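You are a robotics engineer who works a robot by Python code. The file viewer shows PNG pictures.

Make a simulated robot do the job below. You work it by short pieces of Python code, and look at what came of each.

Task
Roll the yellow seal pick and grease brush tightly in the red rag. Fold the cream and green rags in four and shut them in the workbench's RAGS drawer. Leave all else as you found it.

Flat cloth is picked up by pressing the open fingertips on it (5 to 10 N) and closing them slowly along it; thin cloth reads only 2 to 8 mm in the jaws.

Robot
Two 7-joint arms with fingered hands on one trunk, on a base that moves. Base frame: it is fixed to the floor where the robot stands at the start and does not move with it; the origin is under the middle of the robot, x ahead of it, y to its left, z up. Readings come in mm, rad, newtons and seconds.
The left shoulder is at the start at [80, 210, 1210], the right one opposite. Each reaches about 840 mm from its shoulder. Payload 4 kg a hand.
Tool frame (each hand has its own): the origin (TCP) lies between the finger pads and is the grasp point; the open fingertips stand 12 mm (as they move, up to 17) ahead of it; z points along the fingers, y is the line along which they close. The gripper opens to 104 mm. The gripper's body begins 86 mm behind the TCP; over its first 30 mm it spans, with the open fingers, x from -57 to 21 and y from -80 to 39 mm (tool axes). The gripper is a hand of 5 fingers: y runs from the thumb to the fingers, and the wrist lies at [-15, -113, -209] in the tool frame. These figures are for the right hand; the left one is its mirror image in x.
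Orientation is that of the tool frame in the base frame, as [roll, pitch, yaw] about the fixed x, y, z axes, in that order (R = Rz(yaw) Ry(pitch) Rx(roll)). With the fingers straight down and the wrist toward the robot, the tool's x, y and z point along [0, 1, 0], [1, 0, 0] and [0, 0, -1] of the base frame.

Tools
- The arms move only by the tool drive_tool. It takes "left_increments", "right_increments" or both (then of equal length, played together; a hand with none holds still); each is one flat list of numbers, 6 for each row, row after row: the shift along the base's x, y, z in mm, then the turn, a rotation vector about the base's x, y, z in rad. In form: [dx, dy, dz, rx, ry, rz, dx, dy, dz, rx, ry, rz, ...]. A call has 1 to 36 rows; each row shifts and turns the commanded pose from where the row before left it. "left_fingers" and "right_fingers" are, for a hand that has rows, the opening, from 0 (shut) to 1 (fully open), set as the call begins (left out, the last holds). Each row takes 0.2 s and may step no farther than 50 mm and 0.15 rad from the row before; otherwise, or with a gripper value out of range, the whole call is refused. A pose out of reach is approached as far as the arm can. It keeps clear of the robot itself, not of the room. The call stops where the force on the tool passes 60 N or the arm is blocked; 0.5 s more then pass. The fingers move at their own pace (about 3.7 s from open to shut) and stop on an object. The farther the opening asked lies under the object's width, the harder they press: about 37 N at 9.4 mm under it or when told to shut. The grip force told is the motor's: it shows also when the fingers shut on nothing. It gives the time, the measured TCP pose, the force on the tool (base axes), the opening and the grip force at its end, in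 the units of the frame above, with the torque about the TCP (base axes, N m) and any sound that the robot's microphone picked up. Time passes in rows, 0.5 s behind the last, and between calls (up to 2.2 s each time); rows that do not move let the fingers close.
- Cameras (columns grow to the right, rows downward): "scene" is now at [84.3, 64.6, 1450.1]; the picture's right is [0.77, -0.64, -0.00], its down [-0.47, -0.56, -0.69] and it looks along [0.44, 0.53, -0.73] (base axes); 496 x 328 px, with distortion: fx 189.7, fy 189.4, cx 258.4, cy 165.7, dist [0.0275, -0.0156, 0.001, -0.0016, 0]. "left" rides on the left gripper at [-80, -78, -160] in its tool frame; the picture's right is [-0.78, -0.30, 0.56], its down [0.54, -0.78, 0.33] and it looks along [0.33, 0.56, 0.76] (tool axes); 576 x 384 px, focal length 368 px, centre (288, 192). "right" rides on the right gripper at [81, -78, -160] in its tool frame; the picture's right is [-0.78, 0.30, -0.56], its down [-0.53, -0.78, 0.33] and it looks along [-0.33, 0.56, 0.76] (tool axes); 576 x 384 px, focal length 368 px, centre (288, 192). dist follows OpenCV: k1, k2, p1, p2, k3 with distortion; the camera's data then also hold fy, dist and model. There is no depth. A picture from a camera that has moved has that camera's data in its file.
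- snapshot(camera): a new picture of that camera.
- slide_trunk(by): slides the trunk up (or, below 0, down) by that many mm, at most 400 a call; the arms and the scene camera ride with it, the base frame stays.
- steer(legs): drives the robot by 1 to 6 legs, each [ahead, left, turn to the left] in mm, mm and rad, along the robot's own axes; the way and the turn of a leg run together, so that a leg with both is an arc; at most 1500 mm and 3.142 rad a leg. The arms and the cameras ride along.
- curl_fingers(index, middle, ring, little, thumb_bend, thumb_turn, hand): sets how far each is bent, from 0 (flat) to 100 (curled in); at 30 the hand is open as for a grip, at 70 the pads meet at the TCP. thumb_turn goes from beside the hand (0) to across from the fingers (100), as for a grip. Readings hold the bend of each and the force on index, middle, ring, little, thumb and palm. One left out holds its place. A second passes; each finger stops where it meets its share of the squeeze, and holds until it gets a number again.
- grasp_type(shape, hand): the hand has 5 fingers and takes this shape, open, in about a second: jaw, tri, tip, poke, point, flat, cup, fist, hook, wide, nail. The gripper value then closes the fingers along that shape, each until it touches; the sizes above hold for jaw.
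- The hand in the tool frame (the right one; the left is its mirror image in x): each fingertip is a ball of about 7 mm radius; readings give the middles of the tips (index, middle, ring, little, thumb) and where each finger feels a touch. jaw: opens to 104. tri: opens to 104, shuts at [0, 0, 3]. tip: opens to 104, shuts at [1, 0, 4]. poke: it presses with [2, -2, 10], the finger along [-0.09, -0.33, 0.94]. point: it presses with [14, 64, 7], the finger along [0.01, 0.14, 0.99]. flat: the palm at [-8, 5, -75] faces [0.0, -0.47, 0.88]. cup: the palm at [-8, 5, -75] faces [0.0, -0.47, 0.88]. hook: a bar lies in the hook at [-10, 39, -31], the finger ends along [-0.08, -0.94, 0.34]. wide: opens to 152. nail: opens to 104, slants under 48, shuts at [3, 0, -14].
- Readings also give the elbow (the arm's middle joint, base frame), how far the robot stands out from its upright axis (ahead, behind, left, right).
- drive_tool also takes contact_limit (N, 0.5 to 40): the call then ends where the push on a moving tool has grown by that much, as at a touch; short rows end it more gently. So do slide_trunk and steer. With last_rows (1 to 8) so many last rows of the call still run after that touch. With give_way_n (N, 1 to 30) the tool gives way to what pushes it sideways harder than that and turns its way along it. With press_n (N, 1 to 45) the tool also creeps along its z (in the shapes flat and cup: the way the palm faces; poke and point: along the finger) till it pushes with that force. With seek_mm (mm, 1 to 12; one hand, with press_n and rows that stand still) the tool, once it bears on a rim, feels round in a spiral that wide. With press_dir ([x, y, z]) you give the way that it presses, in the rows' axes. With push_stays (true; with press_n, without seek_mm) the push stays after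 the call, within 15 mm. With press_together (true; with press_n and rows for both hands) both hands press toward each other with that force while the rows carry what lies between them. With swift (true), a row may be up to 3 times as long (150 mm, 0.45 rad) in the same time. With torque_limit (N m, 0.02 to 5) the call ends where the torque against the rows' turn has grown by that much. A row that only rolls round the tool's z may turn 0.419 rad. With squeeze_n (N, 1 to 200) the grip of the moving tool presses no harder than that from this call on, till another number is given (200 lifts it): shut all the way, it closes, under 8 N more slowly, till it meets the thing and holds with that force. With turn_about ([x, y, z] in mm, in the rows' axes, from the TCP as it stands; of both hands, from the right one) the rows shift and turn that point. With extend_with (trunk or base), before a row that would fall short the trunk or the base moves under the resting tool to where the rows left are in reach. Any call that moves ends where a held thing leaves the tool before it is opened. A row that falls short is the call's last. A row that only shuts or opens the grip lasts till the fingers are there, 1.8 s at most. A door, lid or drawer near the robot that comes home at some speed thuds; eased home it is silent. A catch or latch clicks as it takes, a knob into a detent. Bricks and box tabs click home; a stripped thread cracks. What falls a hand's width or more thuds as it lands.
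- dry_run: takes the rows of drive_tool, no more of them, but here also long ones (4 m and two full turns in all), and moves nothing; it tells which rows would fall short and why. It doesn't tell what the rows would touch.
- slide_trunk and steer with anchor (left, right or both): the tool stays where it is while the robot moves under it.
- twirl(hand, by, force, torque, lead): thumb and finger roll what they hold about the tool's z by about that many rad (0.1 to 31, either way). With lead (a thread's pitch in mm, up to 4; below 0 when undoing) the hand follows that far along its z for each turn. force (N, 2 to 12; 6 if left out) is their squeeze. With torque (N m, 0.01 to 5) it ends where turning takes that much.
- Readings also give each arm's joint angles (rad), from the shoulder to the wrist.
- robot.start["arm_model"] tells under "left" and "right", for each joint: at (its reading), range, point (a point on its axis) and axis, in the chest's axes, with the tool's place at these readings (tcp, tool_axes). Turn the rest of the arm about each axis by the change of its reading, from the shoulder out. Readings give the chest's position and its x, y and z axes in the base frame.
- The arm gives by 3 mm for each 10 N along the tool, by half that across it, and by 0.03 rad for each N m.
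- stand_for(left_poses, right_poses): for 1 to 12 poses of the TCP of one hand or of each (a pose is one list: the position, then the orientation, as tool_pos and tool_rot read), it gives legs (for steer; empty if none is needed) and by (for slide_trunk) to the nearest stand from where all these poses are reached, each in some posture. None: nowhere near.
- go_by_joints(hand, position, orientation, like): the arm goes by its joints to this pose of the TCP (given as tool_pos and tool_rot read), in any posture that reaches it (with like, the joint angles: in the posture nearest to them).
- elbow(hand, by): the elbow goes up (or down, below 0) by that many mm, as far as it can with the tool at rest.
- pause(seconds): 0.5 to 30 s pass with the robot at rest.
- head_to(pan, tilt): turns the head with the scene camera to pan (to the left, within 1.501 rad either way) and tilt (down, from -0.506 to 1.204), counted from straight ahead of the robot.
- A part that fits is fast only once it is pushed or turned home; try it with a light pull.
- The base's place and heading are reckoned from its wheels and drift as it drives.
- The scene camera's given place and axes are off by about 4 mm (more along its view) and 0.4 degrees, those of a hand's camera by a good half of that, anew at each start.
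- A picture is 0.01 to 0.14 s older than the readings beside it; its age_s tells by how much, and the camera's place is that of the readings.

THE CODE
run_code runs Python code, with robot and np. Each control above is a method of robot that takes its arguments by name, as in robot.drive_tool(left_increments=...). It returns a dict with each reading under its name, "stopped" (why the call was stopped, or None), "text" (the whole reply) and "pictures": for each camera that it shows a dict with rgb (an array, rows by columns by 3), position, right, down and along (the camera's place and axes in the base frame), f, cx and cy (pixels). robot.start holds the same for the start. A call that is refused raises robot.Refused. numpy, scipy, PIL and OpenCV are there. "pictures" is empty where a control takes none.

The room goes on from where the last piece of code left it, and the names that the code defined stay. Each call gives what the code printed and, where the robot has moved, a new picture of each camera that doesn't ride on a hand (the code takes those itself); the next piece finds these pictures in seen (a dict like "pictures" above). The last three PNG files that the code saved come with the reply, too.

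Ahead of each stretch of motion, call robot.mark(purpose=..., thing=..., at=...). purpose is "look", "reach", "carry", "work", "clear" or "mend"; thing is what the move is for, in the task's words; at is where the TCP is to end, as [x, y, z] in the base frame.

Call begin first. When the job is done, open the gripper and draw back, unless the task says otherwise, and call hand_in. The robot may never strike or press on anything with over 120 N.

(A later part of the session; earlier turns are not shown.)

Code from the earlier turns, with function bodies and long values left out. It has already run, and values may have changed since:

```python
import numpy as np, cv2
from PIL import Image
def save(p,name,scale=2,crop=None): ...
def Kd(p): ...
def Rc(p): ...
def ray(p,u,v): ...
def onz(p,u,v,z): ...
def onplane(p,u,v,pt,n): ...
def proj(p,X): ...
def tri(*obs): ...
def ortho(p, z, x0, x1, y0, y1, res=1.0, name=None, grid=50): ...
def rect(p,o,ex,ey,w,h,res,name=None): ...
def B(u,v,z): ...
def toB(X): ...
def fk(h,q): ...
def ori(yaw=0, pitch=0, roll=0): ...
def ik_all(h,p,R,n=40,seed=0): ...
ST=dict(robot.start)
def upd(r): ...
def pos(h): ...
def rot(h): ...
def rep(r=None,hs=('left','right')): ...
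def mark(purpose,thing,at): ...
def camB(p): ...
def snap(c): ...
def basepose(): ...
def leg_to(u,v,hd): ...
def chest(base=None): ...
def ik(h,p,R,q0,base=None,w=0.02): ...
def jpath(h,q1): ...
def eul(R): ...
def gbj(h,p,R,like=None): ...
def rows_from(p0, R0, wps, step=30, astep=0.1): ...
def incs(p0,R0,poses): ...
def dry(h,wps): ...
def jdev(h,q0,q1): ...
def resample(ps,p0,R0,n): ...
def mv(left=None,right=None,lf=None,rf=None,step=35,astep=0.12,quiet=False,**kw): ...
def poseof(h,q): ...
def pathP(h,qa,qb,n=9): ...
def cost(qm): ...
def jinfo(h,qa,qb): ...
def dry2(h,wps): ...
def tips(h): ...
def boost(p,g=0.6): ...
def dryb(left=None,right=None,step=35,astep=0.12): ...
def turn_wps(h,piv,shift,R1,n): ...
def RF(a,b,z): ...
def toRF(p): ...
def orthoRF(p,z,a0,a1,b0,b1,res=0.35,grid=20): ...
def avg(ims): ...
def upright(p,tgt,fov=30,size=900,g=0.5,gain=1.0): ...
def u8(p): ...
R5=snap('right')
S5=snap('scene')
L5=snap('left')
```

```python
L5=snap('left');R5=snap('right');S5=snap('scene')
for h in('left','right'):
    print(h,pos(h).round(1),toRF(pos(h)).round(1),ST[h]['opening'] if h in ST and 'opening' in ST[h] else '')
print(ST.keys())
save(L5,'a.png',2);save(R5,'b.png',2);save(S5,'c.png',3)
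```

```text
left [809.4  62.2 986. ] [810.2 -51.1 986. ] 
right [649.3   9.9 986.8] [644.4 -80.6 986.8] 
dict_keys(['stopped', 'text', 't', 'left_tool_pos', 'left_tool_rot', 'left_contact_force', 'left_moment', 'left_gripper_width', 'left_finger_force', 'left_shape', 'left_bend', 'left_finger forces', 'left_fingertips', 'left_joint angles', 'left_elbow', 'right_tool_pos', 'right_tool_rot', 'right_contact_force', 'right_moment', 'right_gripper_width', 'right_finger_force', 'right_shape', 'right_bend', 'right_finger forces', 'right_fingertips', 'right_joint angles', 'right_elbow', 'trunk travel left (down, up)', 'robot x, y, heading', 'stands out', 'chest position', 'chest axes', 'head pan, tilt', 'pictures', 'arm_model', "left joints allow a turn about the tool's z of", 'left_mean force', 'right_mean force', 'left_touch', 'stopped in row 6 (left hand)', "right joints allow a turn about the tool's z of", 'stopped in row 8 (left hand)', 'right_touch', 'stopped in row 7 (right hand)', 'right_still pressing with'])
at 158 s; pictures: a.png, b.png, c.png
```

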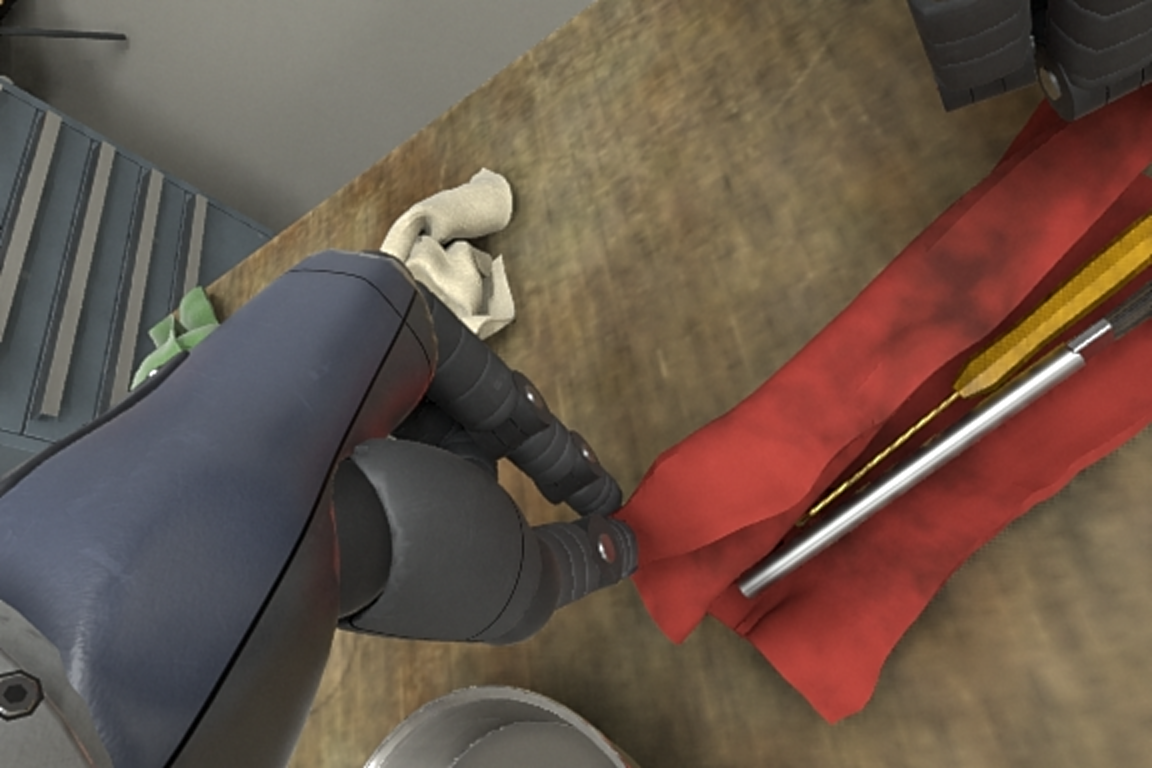

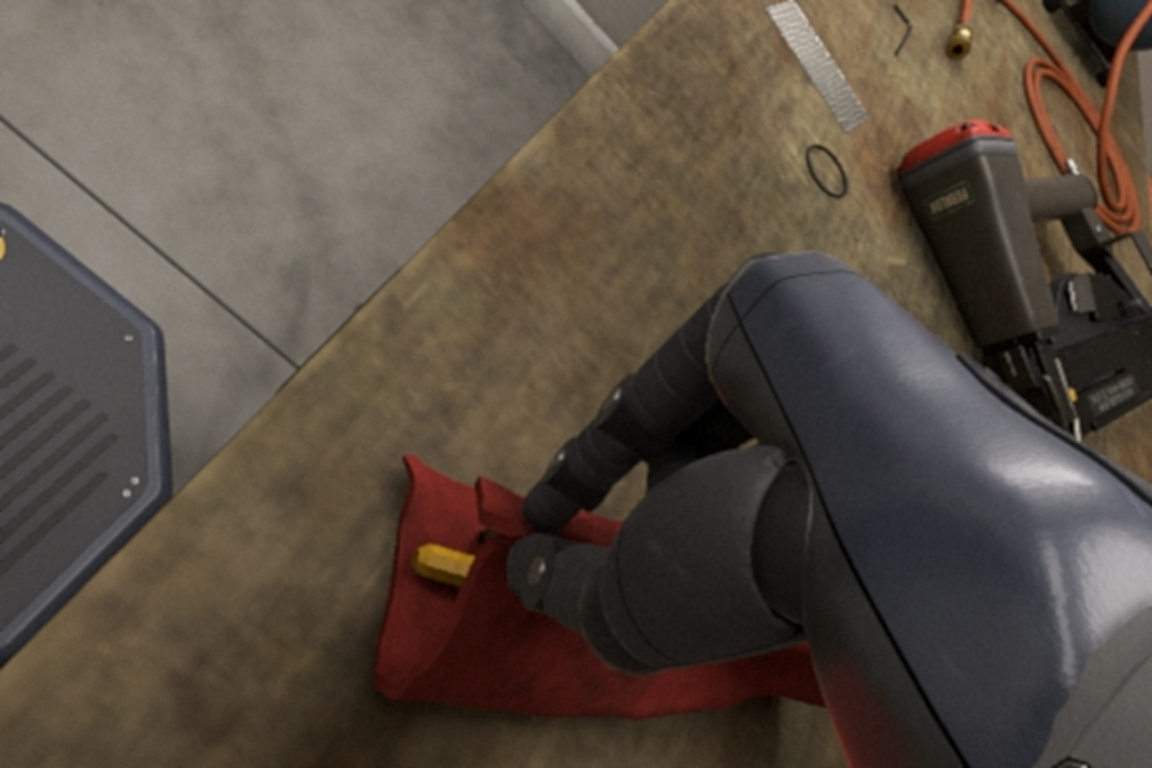

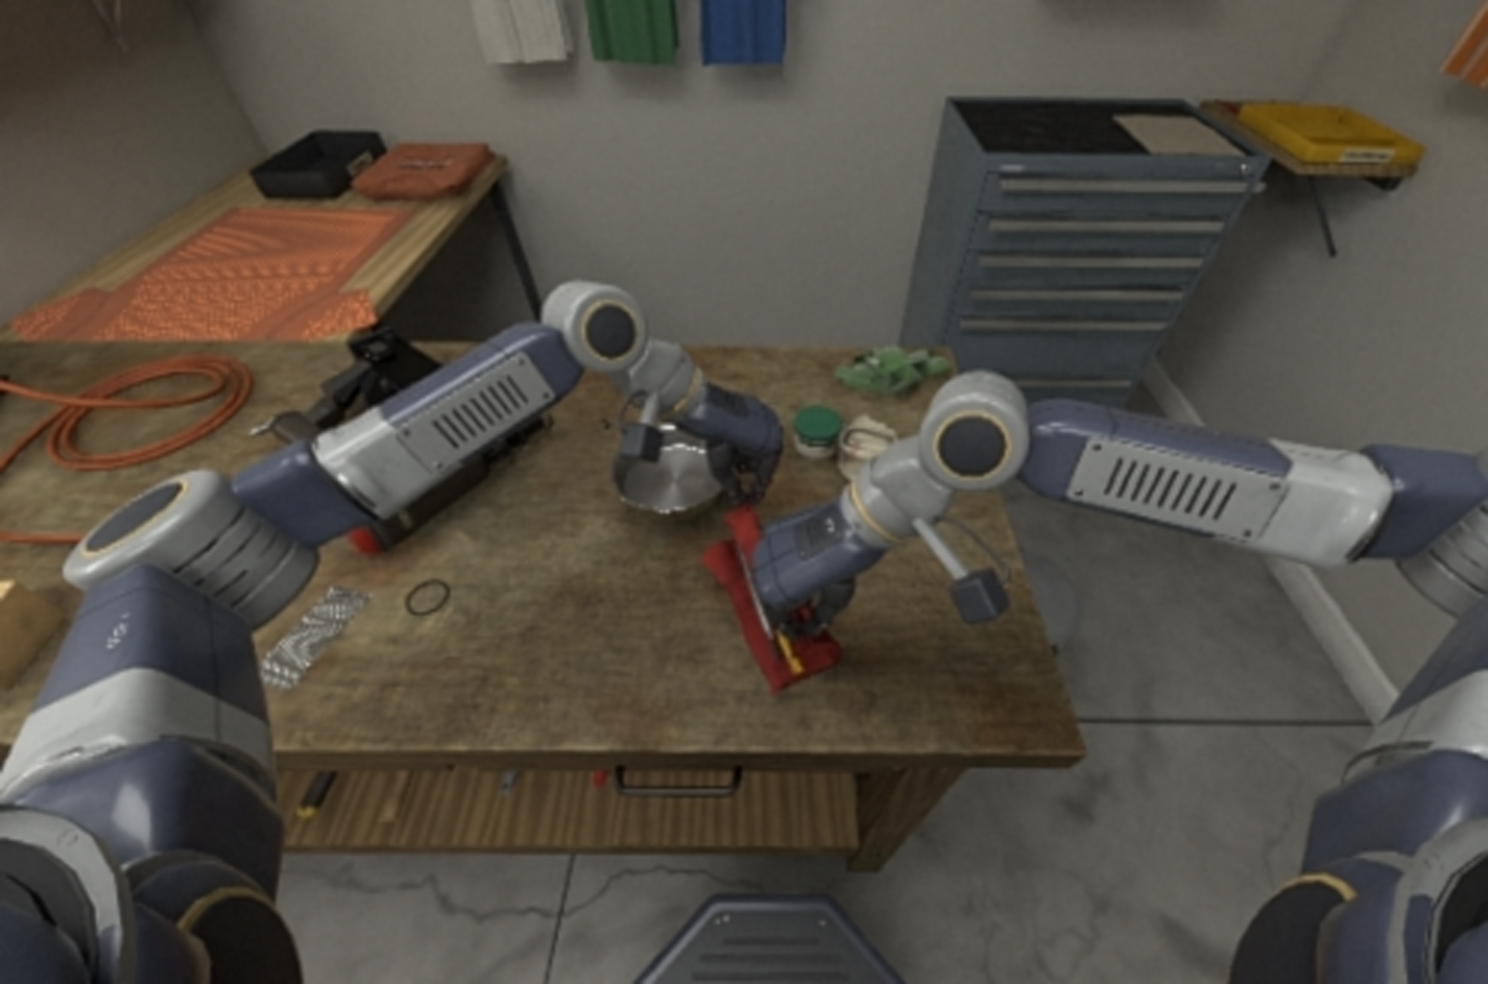

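```python
a=orthoRF(L5,907,590,850,-160,30,res=0.3,grid=20)
b=orthoRF(R5,907,590,850,-160,30,res=0.3,grid=20)
c=orthoRF(S5,907,590,850,-160,30,res=0.3,grid=20)
print(type(a),np.shape(a))
Image.fromarray(np.hstack([np.array(a),np.array(b),np.array(c)])).save('a.png')
def o(p,u,v,z,s=2): return toRF(onz(p,u/s,v/s,z)).round(1)
print('brush tube end',o(L5,745,590,907),'tube front',o(L5,1075,357,907),'ferrule',o(L5,1105,325,907))
print('pick tip',o(L5,803,522,906),'handle front',o(L5,960,392,910),'handle..',o(L5,1150,235,910))
print('pick butt R',o(R5,418,560,910),o(R5,470,572,910), 'bristle',o(R5,483,537,907))
print('short far corner',o(L5,835,720,903),'edge',o(L5,880,665,903),o(L5,950,575,903),o(L5,1040,500,903),o(L5,1150,425,903),'far side',o(L5,745,635,903))
print('short near corner',o(R5,407,457,903),'near side',o(R5,398,550,903),o(R5,378,680,905))
```

```text
<class 'numpy.ndarray'> (867, 634, 3)
brush tube end [803.5 -39.1 907. ] tube front [684.5 -58.6 907. ] ferrule [673.4 -63.  907. ]
pick tip [776.5 -51.1 906. ] handle front [715.2 -64.1 910. ] handle.. [650.7 -79.3 910. ]
pick butt R [636.8 -83.6 910. ] [655.6 -78.1 910. ] bristle [655.7 -63.6 907. ]
short far corner [794.5   5.3 903. ] edge [775.2  -3.9 903. ] [745.2 -19.  903. ] [713.7 -27.7 903. ] [680.3 -33.7 903. ] far side [810.8 -27.1 903. ]
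short near corner [618.  -51.3 903. ] near side [631.  -81.9 903. ] [ 644.1 -121.1  905. ]
at 158 s; pictures: a.png
```

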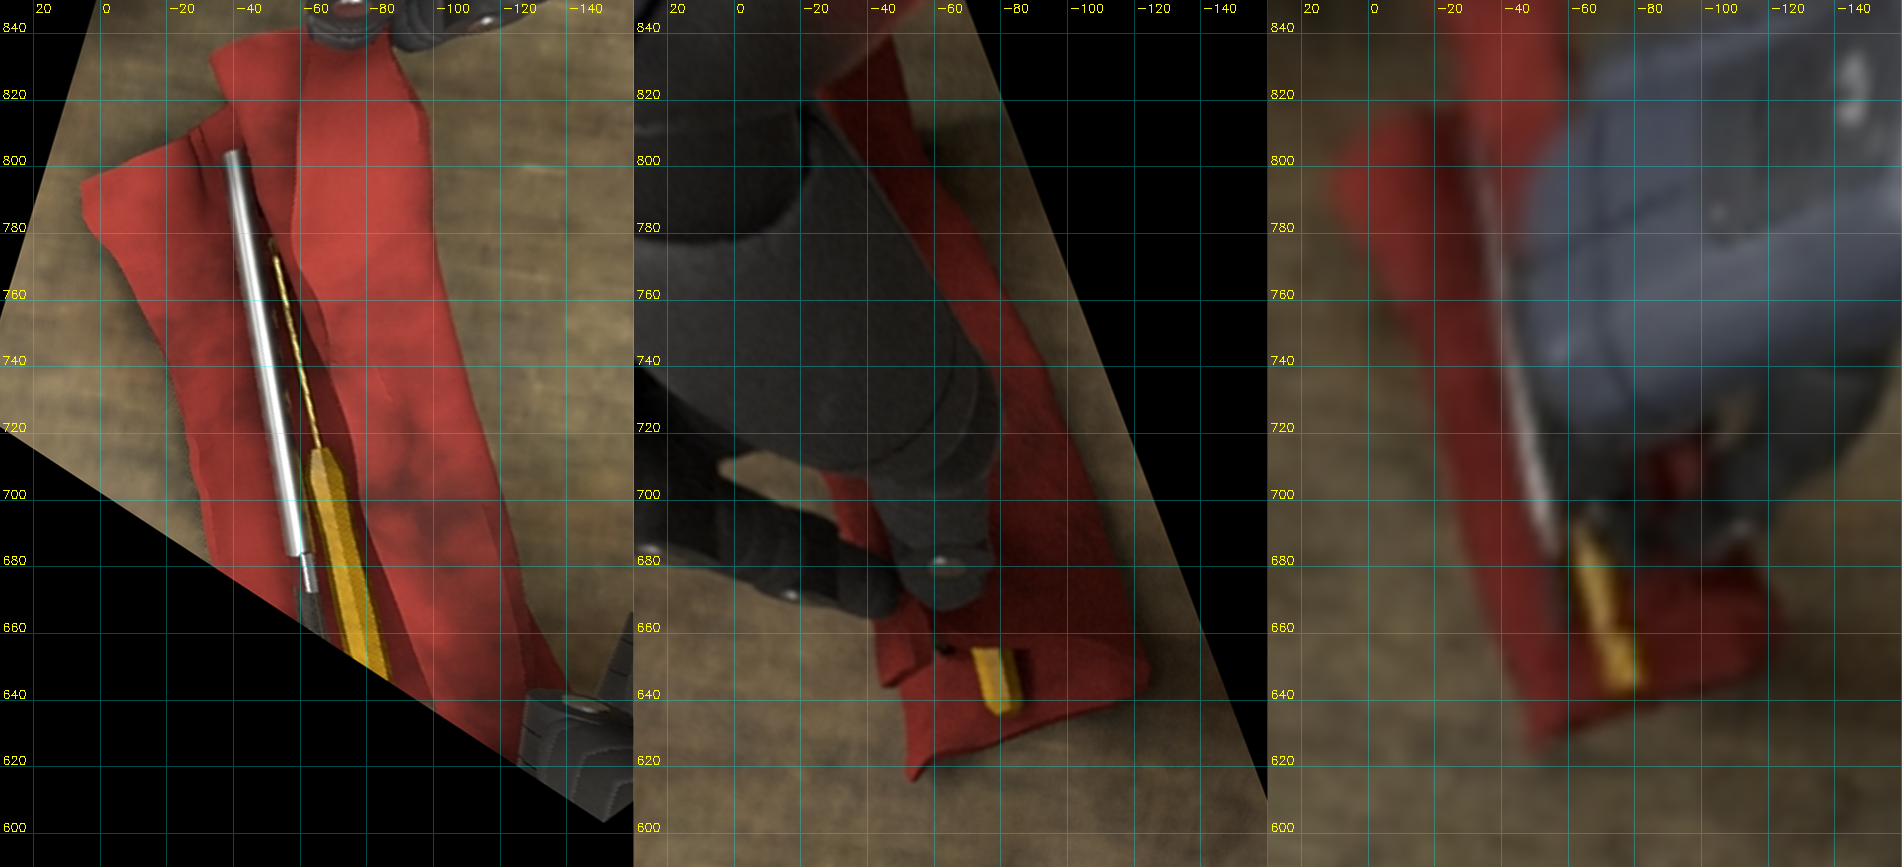

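```python
def setG(o,ang):
    global GO,GT,GN,GA
    GO=np.array([o[0],o[1],0.]); GA=ang; a=np.radians(ang); GT=np.array([np.cos(a),np.sin(a),0]); GN=np.array([np.sin(a),-np.cos(a),0])
def G(t,n,z): return GO+t*GT+n*GN+np.array([0,0,z])
def toG(p): d=np.array(p)-GO; return np.array([d@GT,d@GN,d[2]])
def orthoG(p,z,t0,t1,n0,n1,res=0.3,grid=20):
    # picture: t up, n to the right (labels show -n)
    q=dict(p); M=np.array([GT,-GN,[0,0,1]])
    q['position']=M@(np.array(p['position'])-GO)
    for k in('right','down','along'): q[k]=M@np.array(p[k])
    return ortho(q,z,t0,t1,-n1,-n0,res,None,grid)
setG(RF(618,-51,0),25.6)
print(toG(pos('right')),toG(pos('left')))
Rr=ori(115.6);Rl=ori(-64.4)
wr=[(G(15,-25,968),ori(110),4),(G(14,-70,932),Rr,4)]
wl=[(G(183,-20,968),ori(-70),4),(G(183,-70,932),Rl,4)]
print(dryb(left=wl,right=wr))
```

```text
[ 16.179  36.173 986.8  ] [183.171  58.176 986.   ]
8 ['every row is in reach']
None
at 158 s; pictures: scene
```

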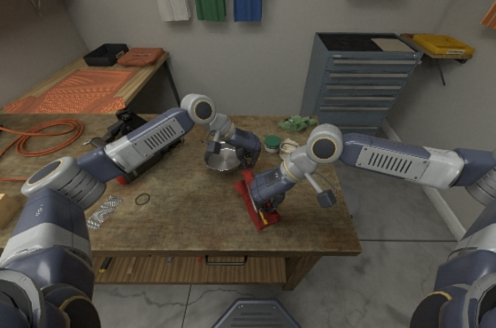

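```python
print(toG(pos('right')).round(1), toG(pos('left')).round(1))
mark('work','red rag',G(14,-70,932))
r=mv(left=wl,right=wr)
L6=snap('left');R6=snap('right');S6=snap('scene')
save(L6,'a.png',2);save(boost(R6,0.6),'b.png',2)
Image.fromarray(np.hstack([orthoG(p,908,-30,220,-110,70) for p in (L6,R6,S6)])).save('c.png')
```

```text
[ 16.2  36.2 986.8] [183.2  58.2 986. ]
left p [753.5 178.2 932.2] z [-0.01 -0.   -1.  ] y [ 0.43 -0.9  -0.  ] F [-1.3 -0.2 -1.3] w 0.0 gf 12.2 ff [0.0, 0.0, 0.0, 0.1, 0.0, 0.1] elb [ 501.  491. 1094.] q [ 1.02  1.17 -1.5   1.76  1.48 -1.13 -0.48]
right p [601.8 105.5 932.6] z [-0. -0. -1.] y [-0.43  0.9  -0.  ] F [0.8 0.6 1.5] w 0.0 gf 12.2 ff [0.0, 0.1, 0.0, 0.0, 0.0, 0.0] elb [ 650. -289. 1178.] q [ 0.32  1.45 -1.73  1.77  1.82 -0.92 -0.71]
  > left joints allow a turn about the tool's z of: [2.793, -1.92]
  > right joints allow a turn about the tool's z of: [2.967, -2.618]
at 161 s; pictures: scene, a.png, b.png, c.png
```

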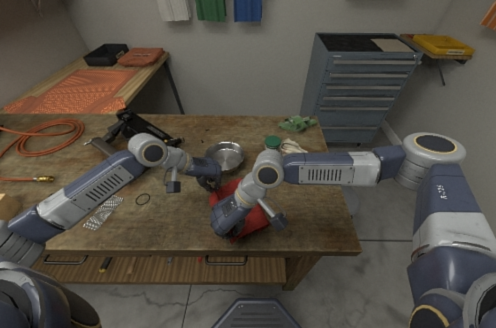

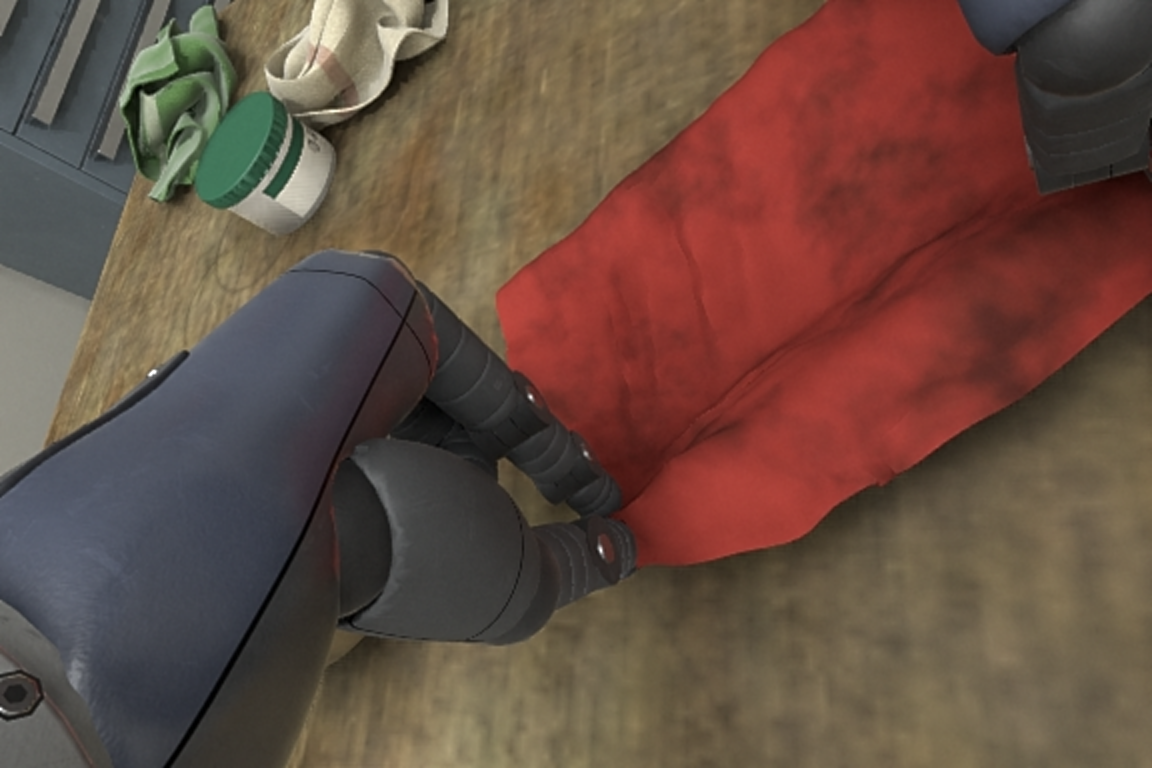

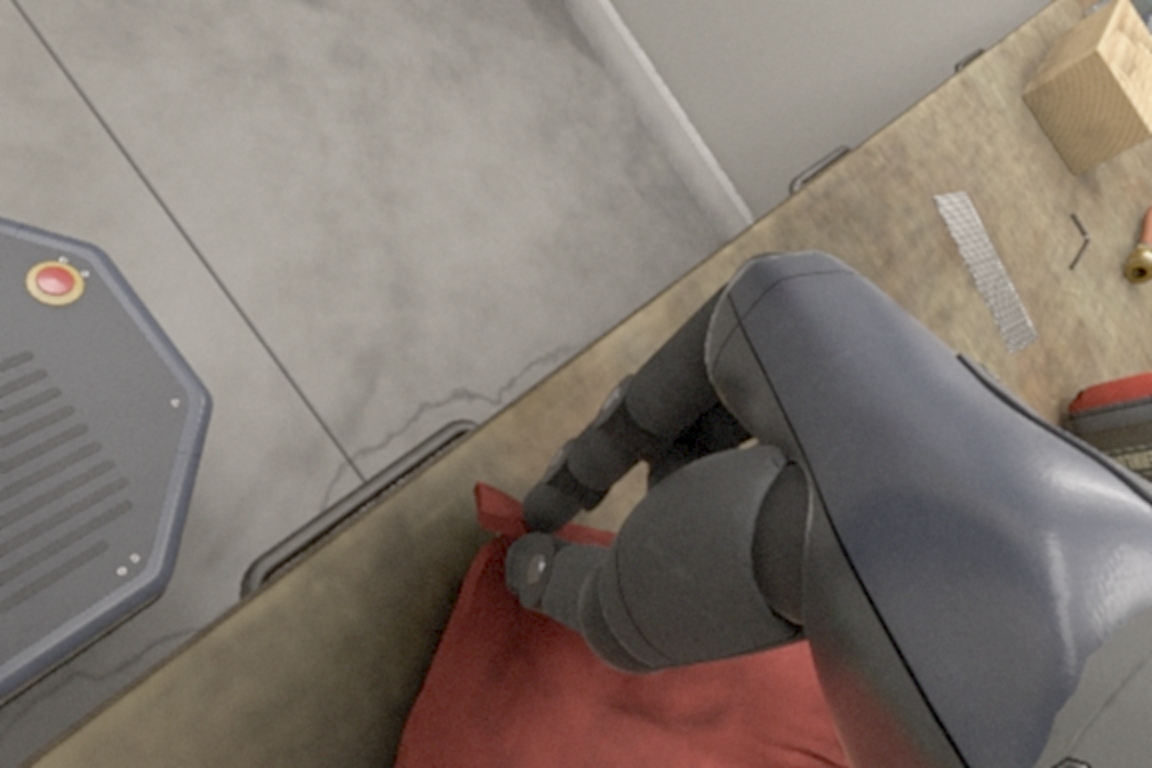

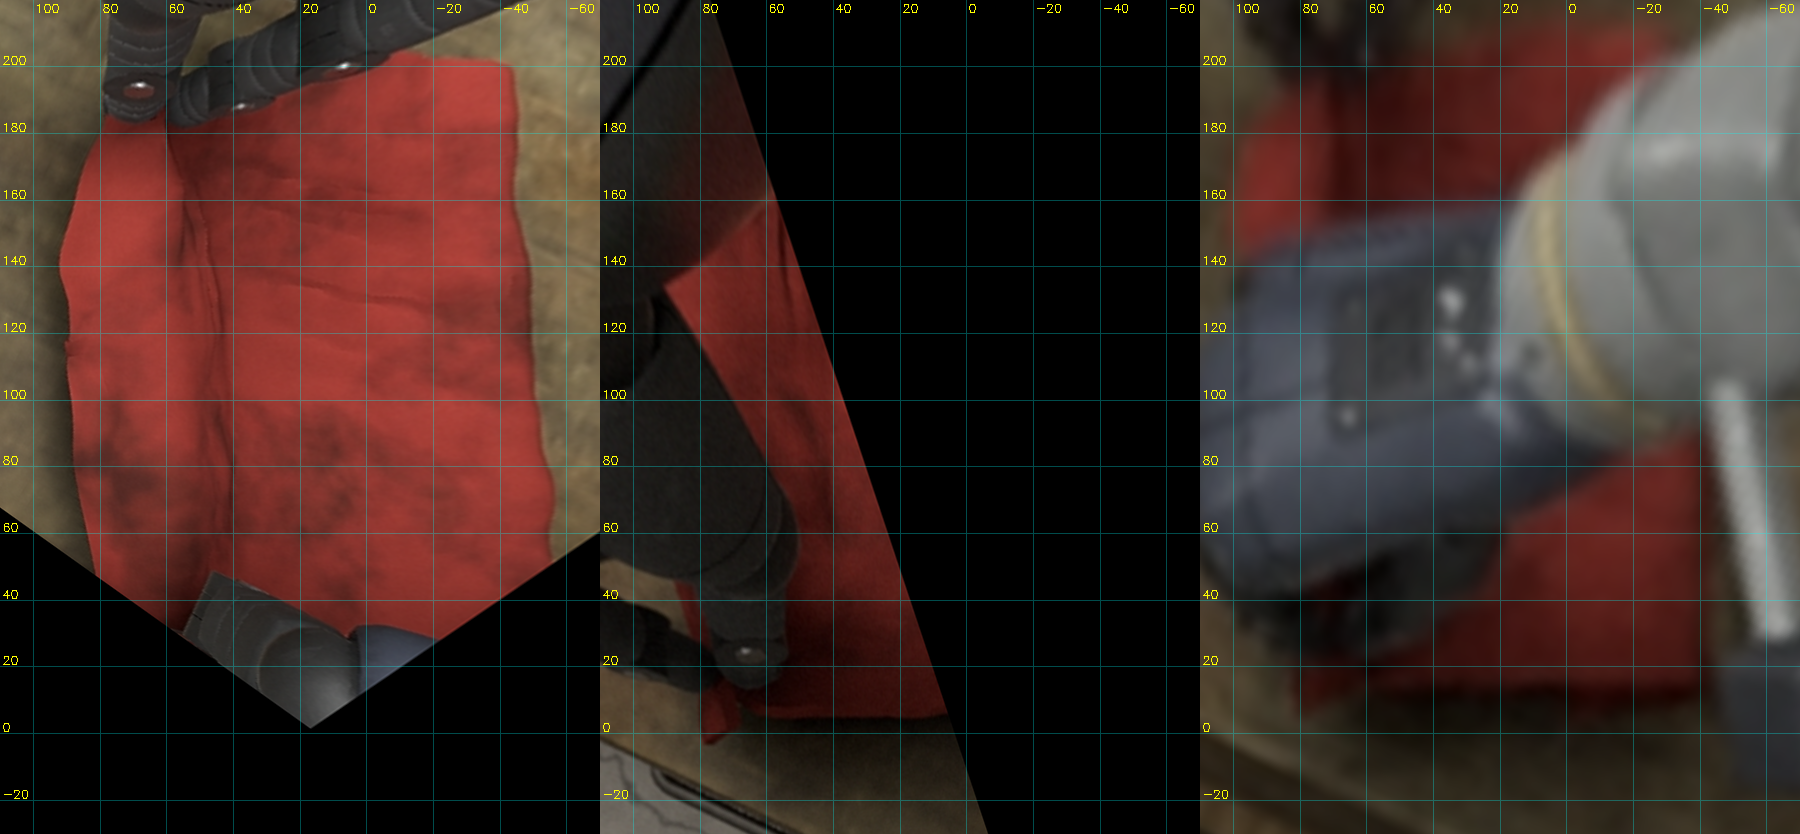

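```python
mark('work','red rag',G(14,-91,919))
r=mv(left=[(G(183,-86,919),Rl,3)],right=[(G(14,-91,919),Rr,3)])
mark('clear','red rag',G(14,-91,950))
r=mv(left=[(None,None,3),(G(183,-86,950),Rl,3)],right=[(None,None,3),(G(14,-91,950),Rr,3)],lf=26/104,rf=26/104,quiet=True)
mark('reach','yellow seal pick and grease brush in the red rag',G(12,20,965))
r=mv(left=[(G(184,20,965),ori(-64.4,0,-12),5)],right=[(G(10,20,965),ori(115.6,0,0),5)],quiet=True) if False else None
rep()
L7=snap('left');R7=snap('right');S7=snap('scene')
save(L7,'a.png',2);save(boost(R7,0.6),'b.png',2)
Image.fromarray(np.hstack([orthoG(p,908,-30,220,-130,60) for p in (L7,R7,S7)])).save('c.png')
print(ori(115.6,0,15).round(2), ori(115.6,20,0).round(2))
```

```text
left p [746.7 191.7 918.8] z [ 0. -0. -1.] y [ 0.43 -0.9   0.  ] F [-1.   0.1  0.6] w 0.0 gf 12.0 ff [0.0, 0.0, 0.0, 0.0, 0.1, 0.0] elb [ 483.  494. 1085.] q [ 1.08  1.14 -1.53  1.77  1.46 -1.12 -0.53]
right p [591.9 123.2 919.4] z [-0.  0. -1.] y [-0.44  0.9   0.  ] F [ 1.3 -1.8  1.6] w 0.0 gf 11.5 ff [0.1, 0.0, 0.1, 0.0, 0.0, 0.0] elb [ 656. -272. 1169.] q [ 0.26  1.42 -1.75  1.75  1.78 -0.88 -0.68]
  > left joints allow a turn about the tool's z of: [2.793, -1.92]
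  > right joints allow a turn about the tool's z of: [2.967, -2.793]
left p [747.  191.9 950.3] z [ 0. -0. -1.] y [ 0.44 -0.9   0.  ] F [-0.4 -0.8  0.8] w 26.4 gf 0.0 ff [0.1, 0.0, 0.1, 0.0, 0.0, 0.0] elb [ 490.  497. 1098.] q [ 1.07  1.19 -1.46  1.8   1.5  -1.17 -0.48]
right p [592.2 122.9 949.8] z [ 0.01  0.   -1.  ] y [-0.43  0.9  -0.  ] F [0.8 0.4 1.1] w 25.6 gf 0.1 ff [0.0, 0.0, 0.1, 0.1, 0.1, 0.1] elb [ 657. -273. 1188.] q [ 0.27  1.48 -1.69  1.78  1.82 -0.91 -0.63]
[[-0.87 -0.43 -0.23]
 [-0.42  0.9  -0.11]
 [ 0.26  0.   -0.97]] [[-0.9  -0.41 -0.15]
 [-0.43  0.85  0.31]
 [ 0.    0.34 -0.94]]
at 164 s; pictures: scene, a.png, b.png, c.png
```

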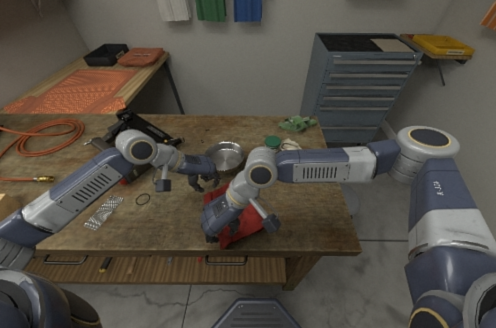

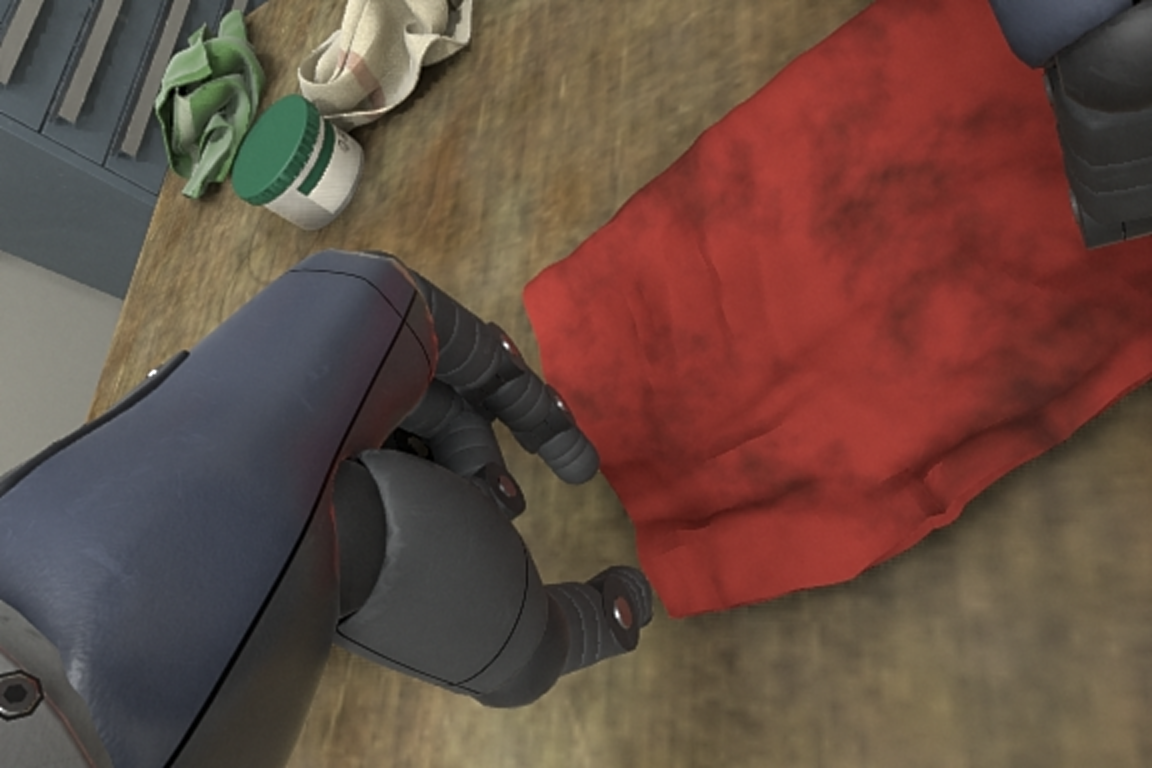

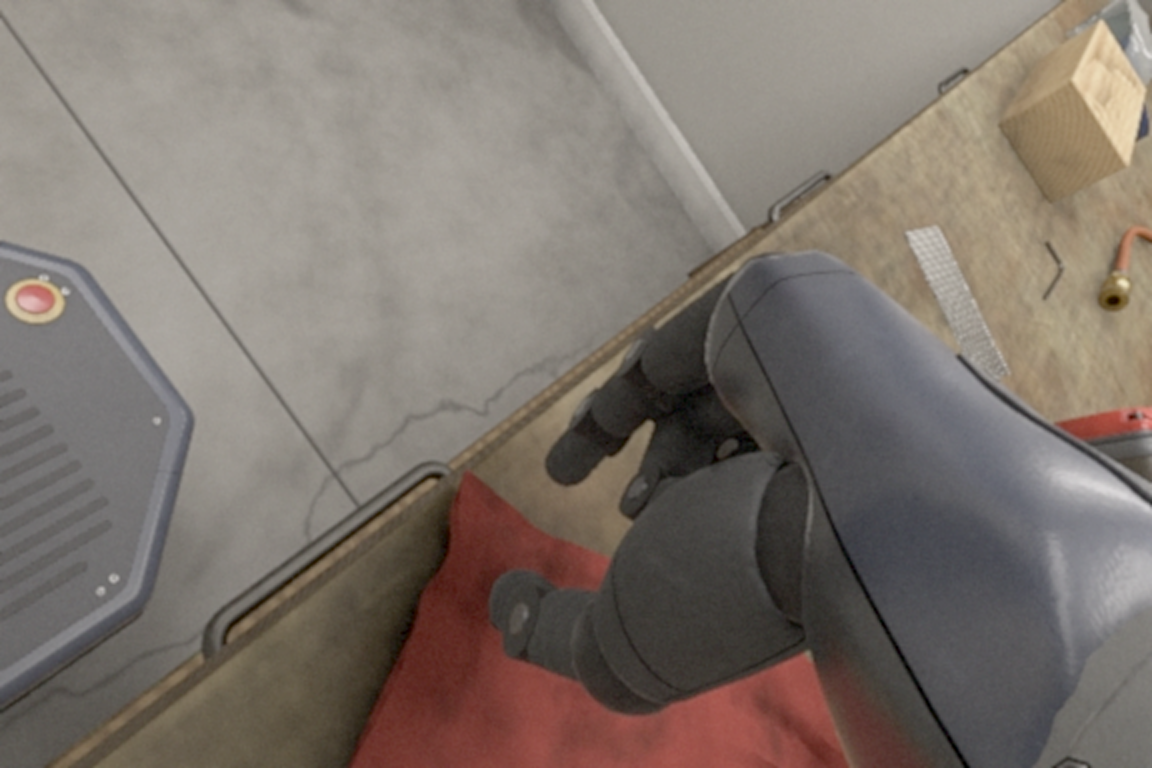

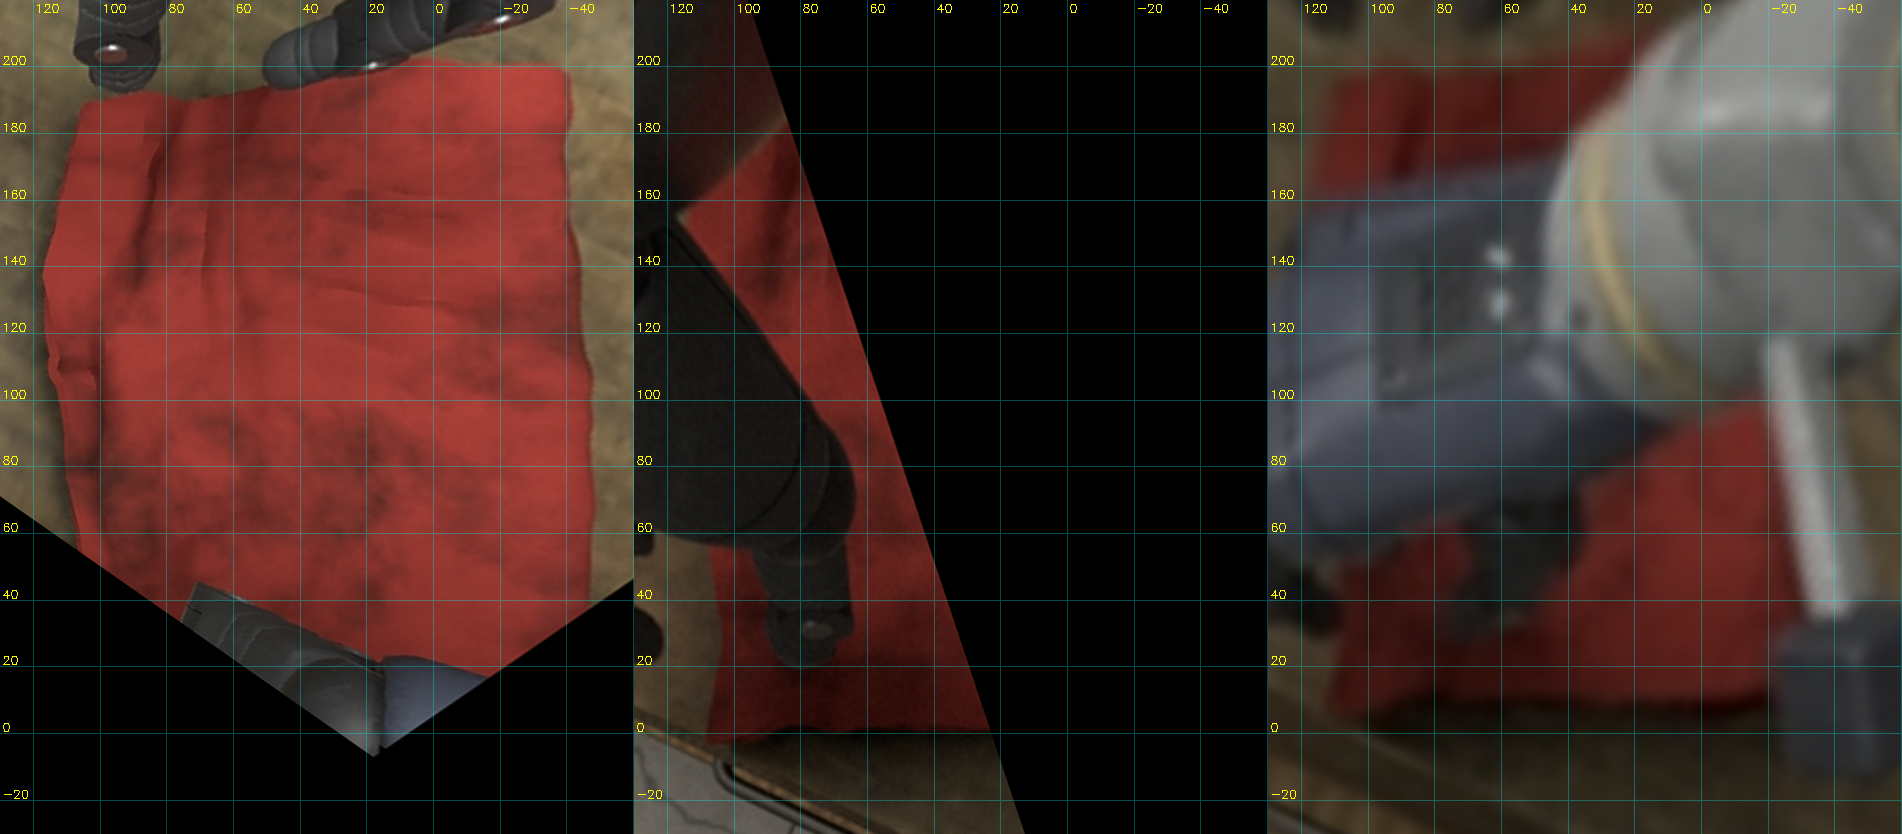

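```python
mark('reach','yellow seal pick and grease brush in the red rag',G(19,27,945))
upd(robot.grasp_type(shape='tri',hand='right')); upd(robot.grasp_type(shape='tri',hand='left'))
print(tips('right').round(0)); print(tips('left').round(0))
for sp,roll in ((168,0),(168,5),(168,10)):
    print(sp,roll); dryb(left=[(G(sp,25,945),ori(-64.4,0,-roll),7),(G(sp,25,912),None,3)],right=[(G(20,27,945),ori(115.6,0,roll),7),(G(20,27,912),None,3)])
print(ori(115.6,0,5)[:,2]@GT, ori(-64.4,0,-5)[:,2]@GT)
```

```text
[[ 561.  171.  947.]
 [ 575.  180.  946.]
 [ 618.  127. 1005.]
 [ 629.  131. 1012.]
 [ 619.   70.  948.]]
[[ 765.  140.  946.]
 [ 780.  148.  945.]
 [ 766.  210. 1005.]
 [ 776.  216. 1012.]
 [ 722.  243.  947.]]
168 0
10 ['every row is in reach']
168 5
10 ['every row is in reach']
168 10
10 ['every row is in reach']
-0.08715574274765818 -0.08715574274765818
at 166 s; pictures: scene
```

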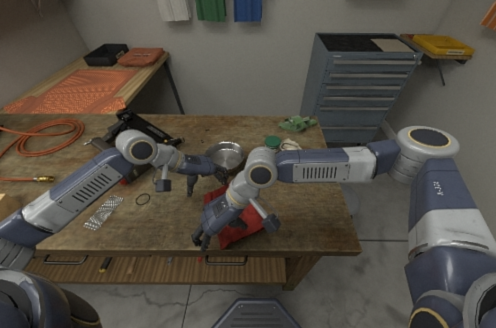

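```python
r=mv(left=[(G(168,22,945),Rl,8),(None,None,2)],right=[(G(20,24,945),Rr,8),(None,None,2)],lf=36/104,rf=36/104)
L8=snap('left');R8=snap('right');S8=snap('scene')
print([toG(p).round(1) for p in tips('right')]);print([toG(p).round(1) for p in tips('left')])
save(L8,'a.png',2);save(boost(R8,0.6),'b.png',2)
Image.fromarray(np.hstack([orthoG(p,910,-30,220,-60,80) for p in (L8,boost(R8,0.6) if isinstance(boost(R8,0.6),dict) else R8,S8)])).save('c.png')
```

```text
left p [780.4  88.  945.8] z [-0.  0. -1.] y [ 0.44 -0.9  -0.  ] F [-0.   0.8 -0.3] w 37.0 gf 0.0 ff [0.0, 0.0, 0.0, 0.0, 0.0, 0.1] elb [ 576.  443. 1112.] q [ 0.7   1.24 -1.46  1.66  1.38 -1.07 -0.23]
right p [647.4  22.6 945.2] z [ 0.  0. -1.] y [-0.44  0.9   0.  ] F [1.2 1.4 1. ] w 36.2 gf 0.2 ff [0.0, 0.0, 0.0, 0.0, 0.1, 0.0] elb [ 610. -359. 1175.] q [ 0.59  1.44 -1.67  1.76  1.95 -1.09 -1.  ]
  > left joints allow a turn about the tool's z of: [2.618, -1.92]
  > right joints allow a turn about the tool's z of: [3.142, -2.618]
[array([ 10.9,  -0.9, 941.3]), array([ 28.7,  -0.7, 941.5]), array([  44.3,   30.8, 1000.8]), array([  55.9,   32.6, 1007.1]), array([ 19.4,  50.1, 942.9])]
[array([160.5,  46.7, 941.5]), array([177.3,  46.8, 941.9]), array([ 193. ,   14.8, 1001.1]), array([ 204.7,   13.5, 1007.6]), array([167.9,  -4.2, 941.9])]
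at 170 s; pictures: scene, a.png, b.png, c.png
```

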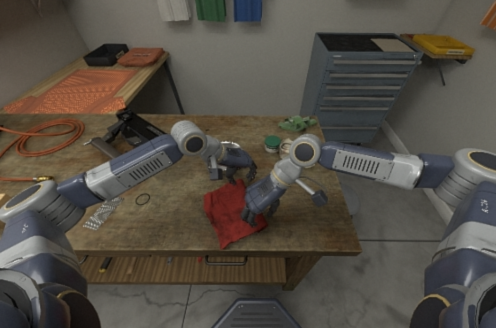

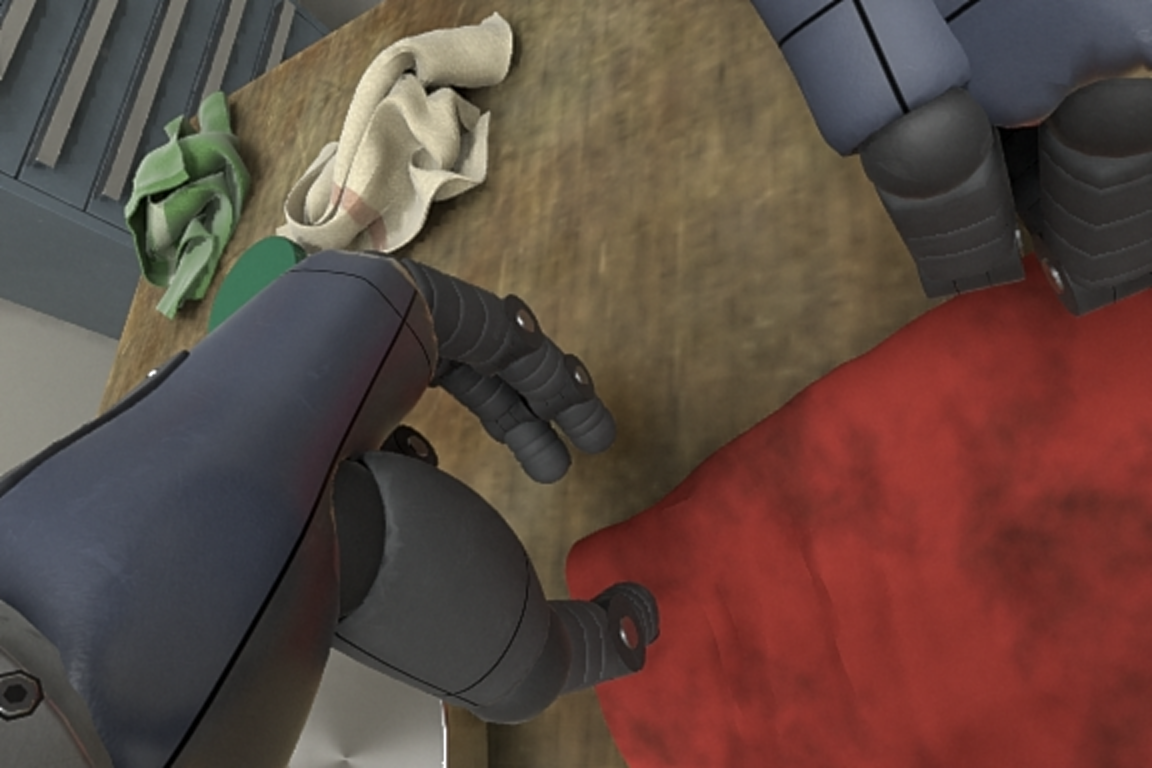

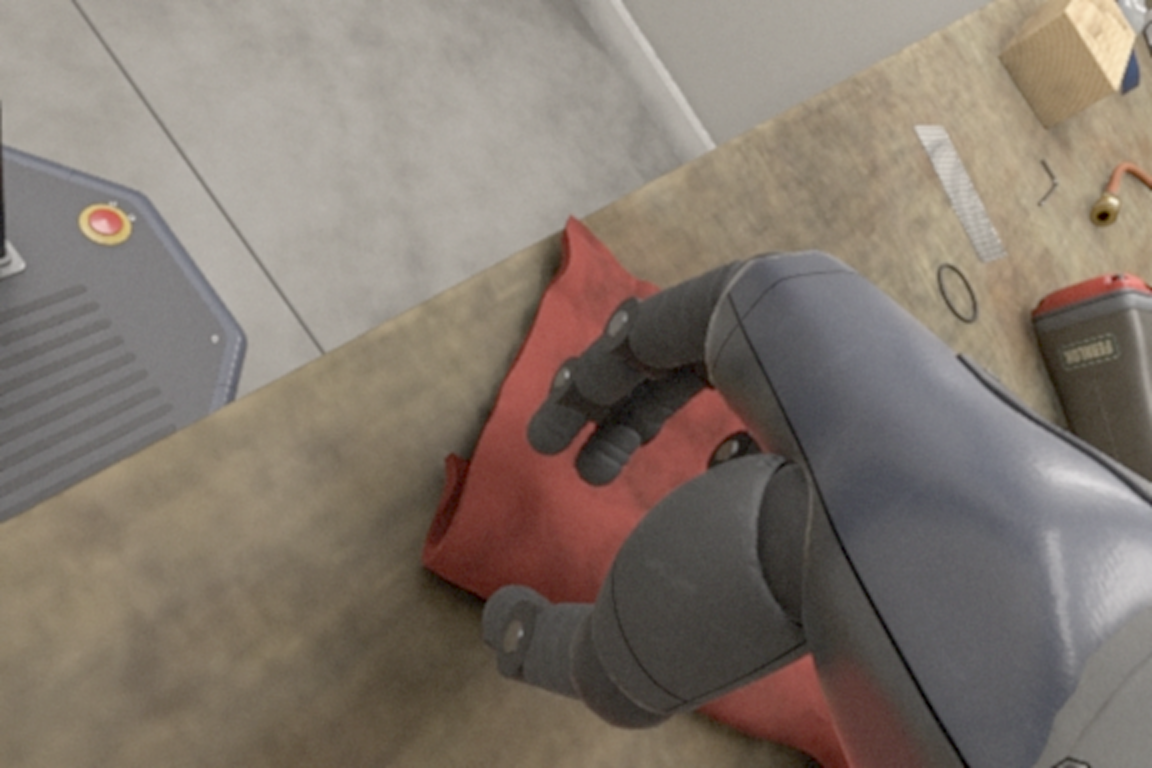

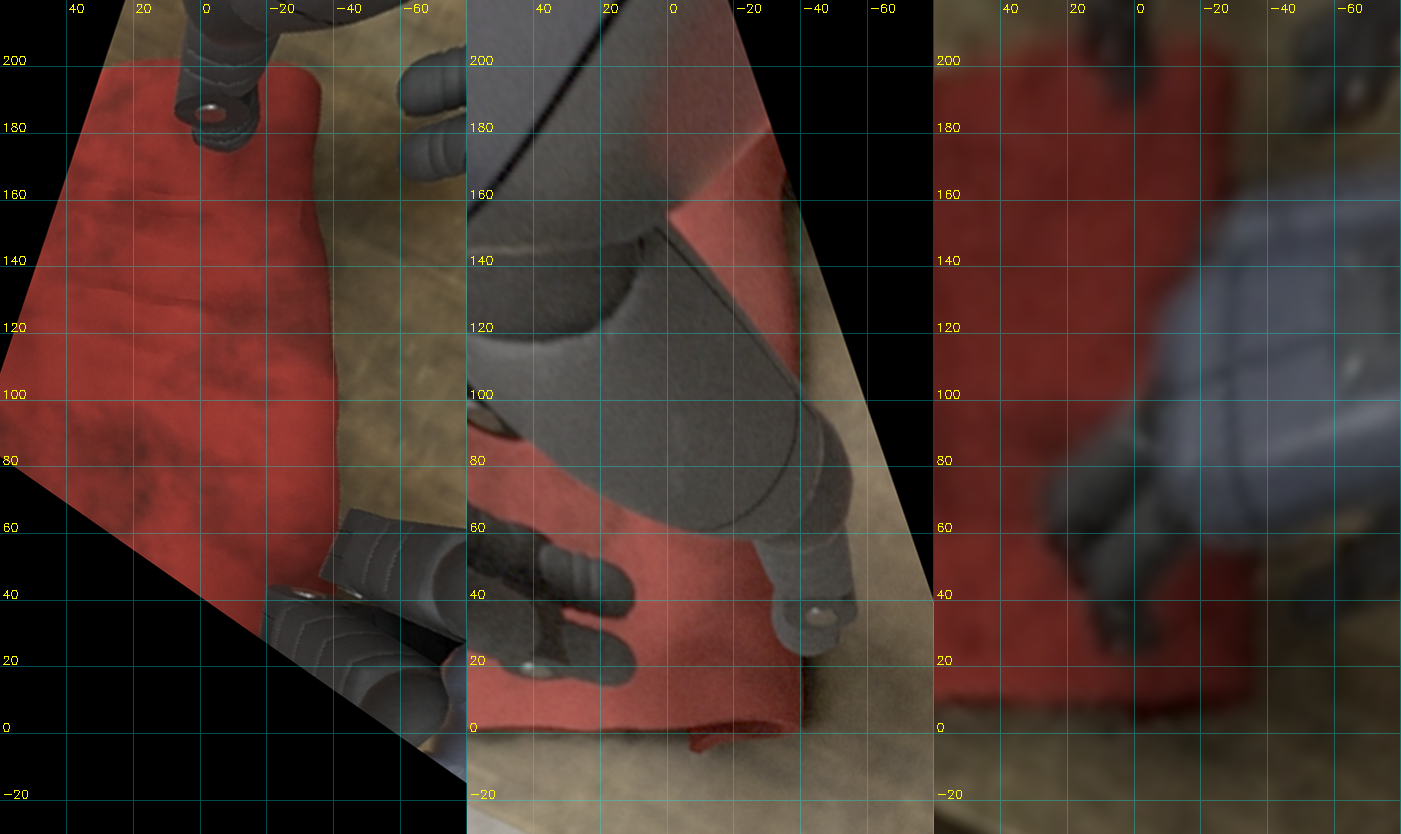

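```python
Rr2=ori(115.6,6);Rl2=ori(-64.4,-5)
mark('reach','yellow seal pick and grease brush in the red rag',G(22,25,912))
r=mv(left=[(G(166,21,915),Rl2,4)],right=[(G(22,25,915),Rr2,4)],quiet=True)
r=mv(left=[(None,None,5)],right=[(None,None,5)],press_n=4,press_dir=[0,0,-1])
print([toG(p).round(1) for p in tips('right')[[0,1,4]]]);print([toG(p).round(1) for p in tips('left')[[0,1,4]]])
L9=snap('left');R9=snap('right')
save(L9,'a.png',2);save(boost(R9,0.6),'b.png',2)
```

```text
left p [778.6  87.6 914.8] z [-0.04  0.08 -1.  ] y [ 0.43 -0.9  -0.09] F [2.  0.8 4.1] w 33.2 gf 0.0 ff [2.3, 0.0, 0.0, 0.1, 0.0, 0.0] elb [ 585.  431. 1108.] q [ 0.65  1.22 -1.51  1.6   1.34 -1.09 -0.22]
right p [650.1  22.4 914.8] z [-0.05  0.09 -0.99] y [-0.43  0.9   0.1 ] F [-0.1  0.9  5.7] w 35.8 gf 0.1 ff [0.0, 0.0, 0.0, 0.0, 2.9, 0.1] elb [ 595. -364. 1134.] q [ 0.64  1.3  -1.7   1.69  1.96 -1.09 -1.14]
  > left joints allow a turn about the tool's z of: [2.618, -1.92]
  > right joints allow a turn about the tool's z of: [0.698, -2.443]
[array([ 13.4,  -0. , 913.6]), array([ 31.6,  -0.5, 912.1]), array([ 21.5,  51. , 909.8])]
[array([157.6,  46.3, 908.4]), array([175.4,  46. , 908.9]), array([166.7,  -4.6, 913.4])]
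at 173 s; pictures: scene, a.png, b.png
```

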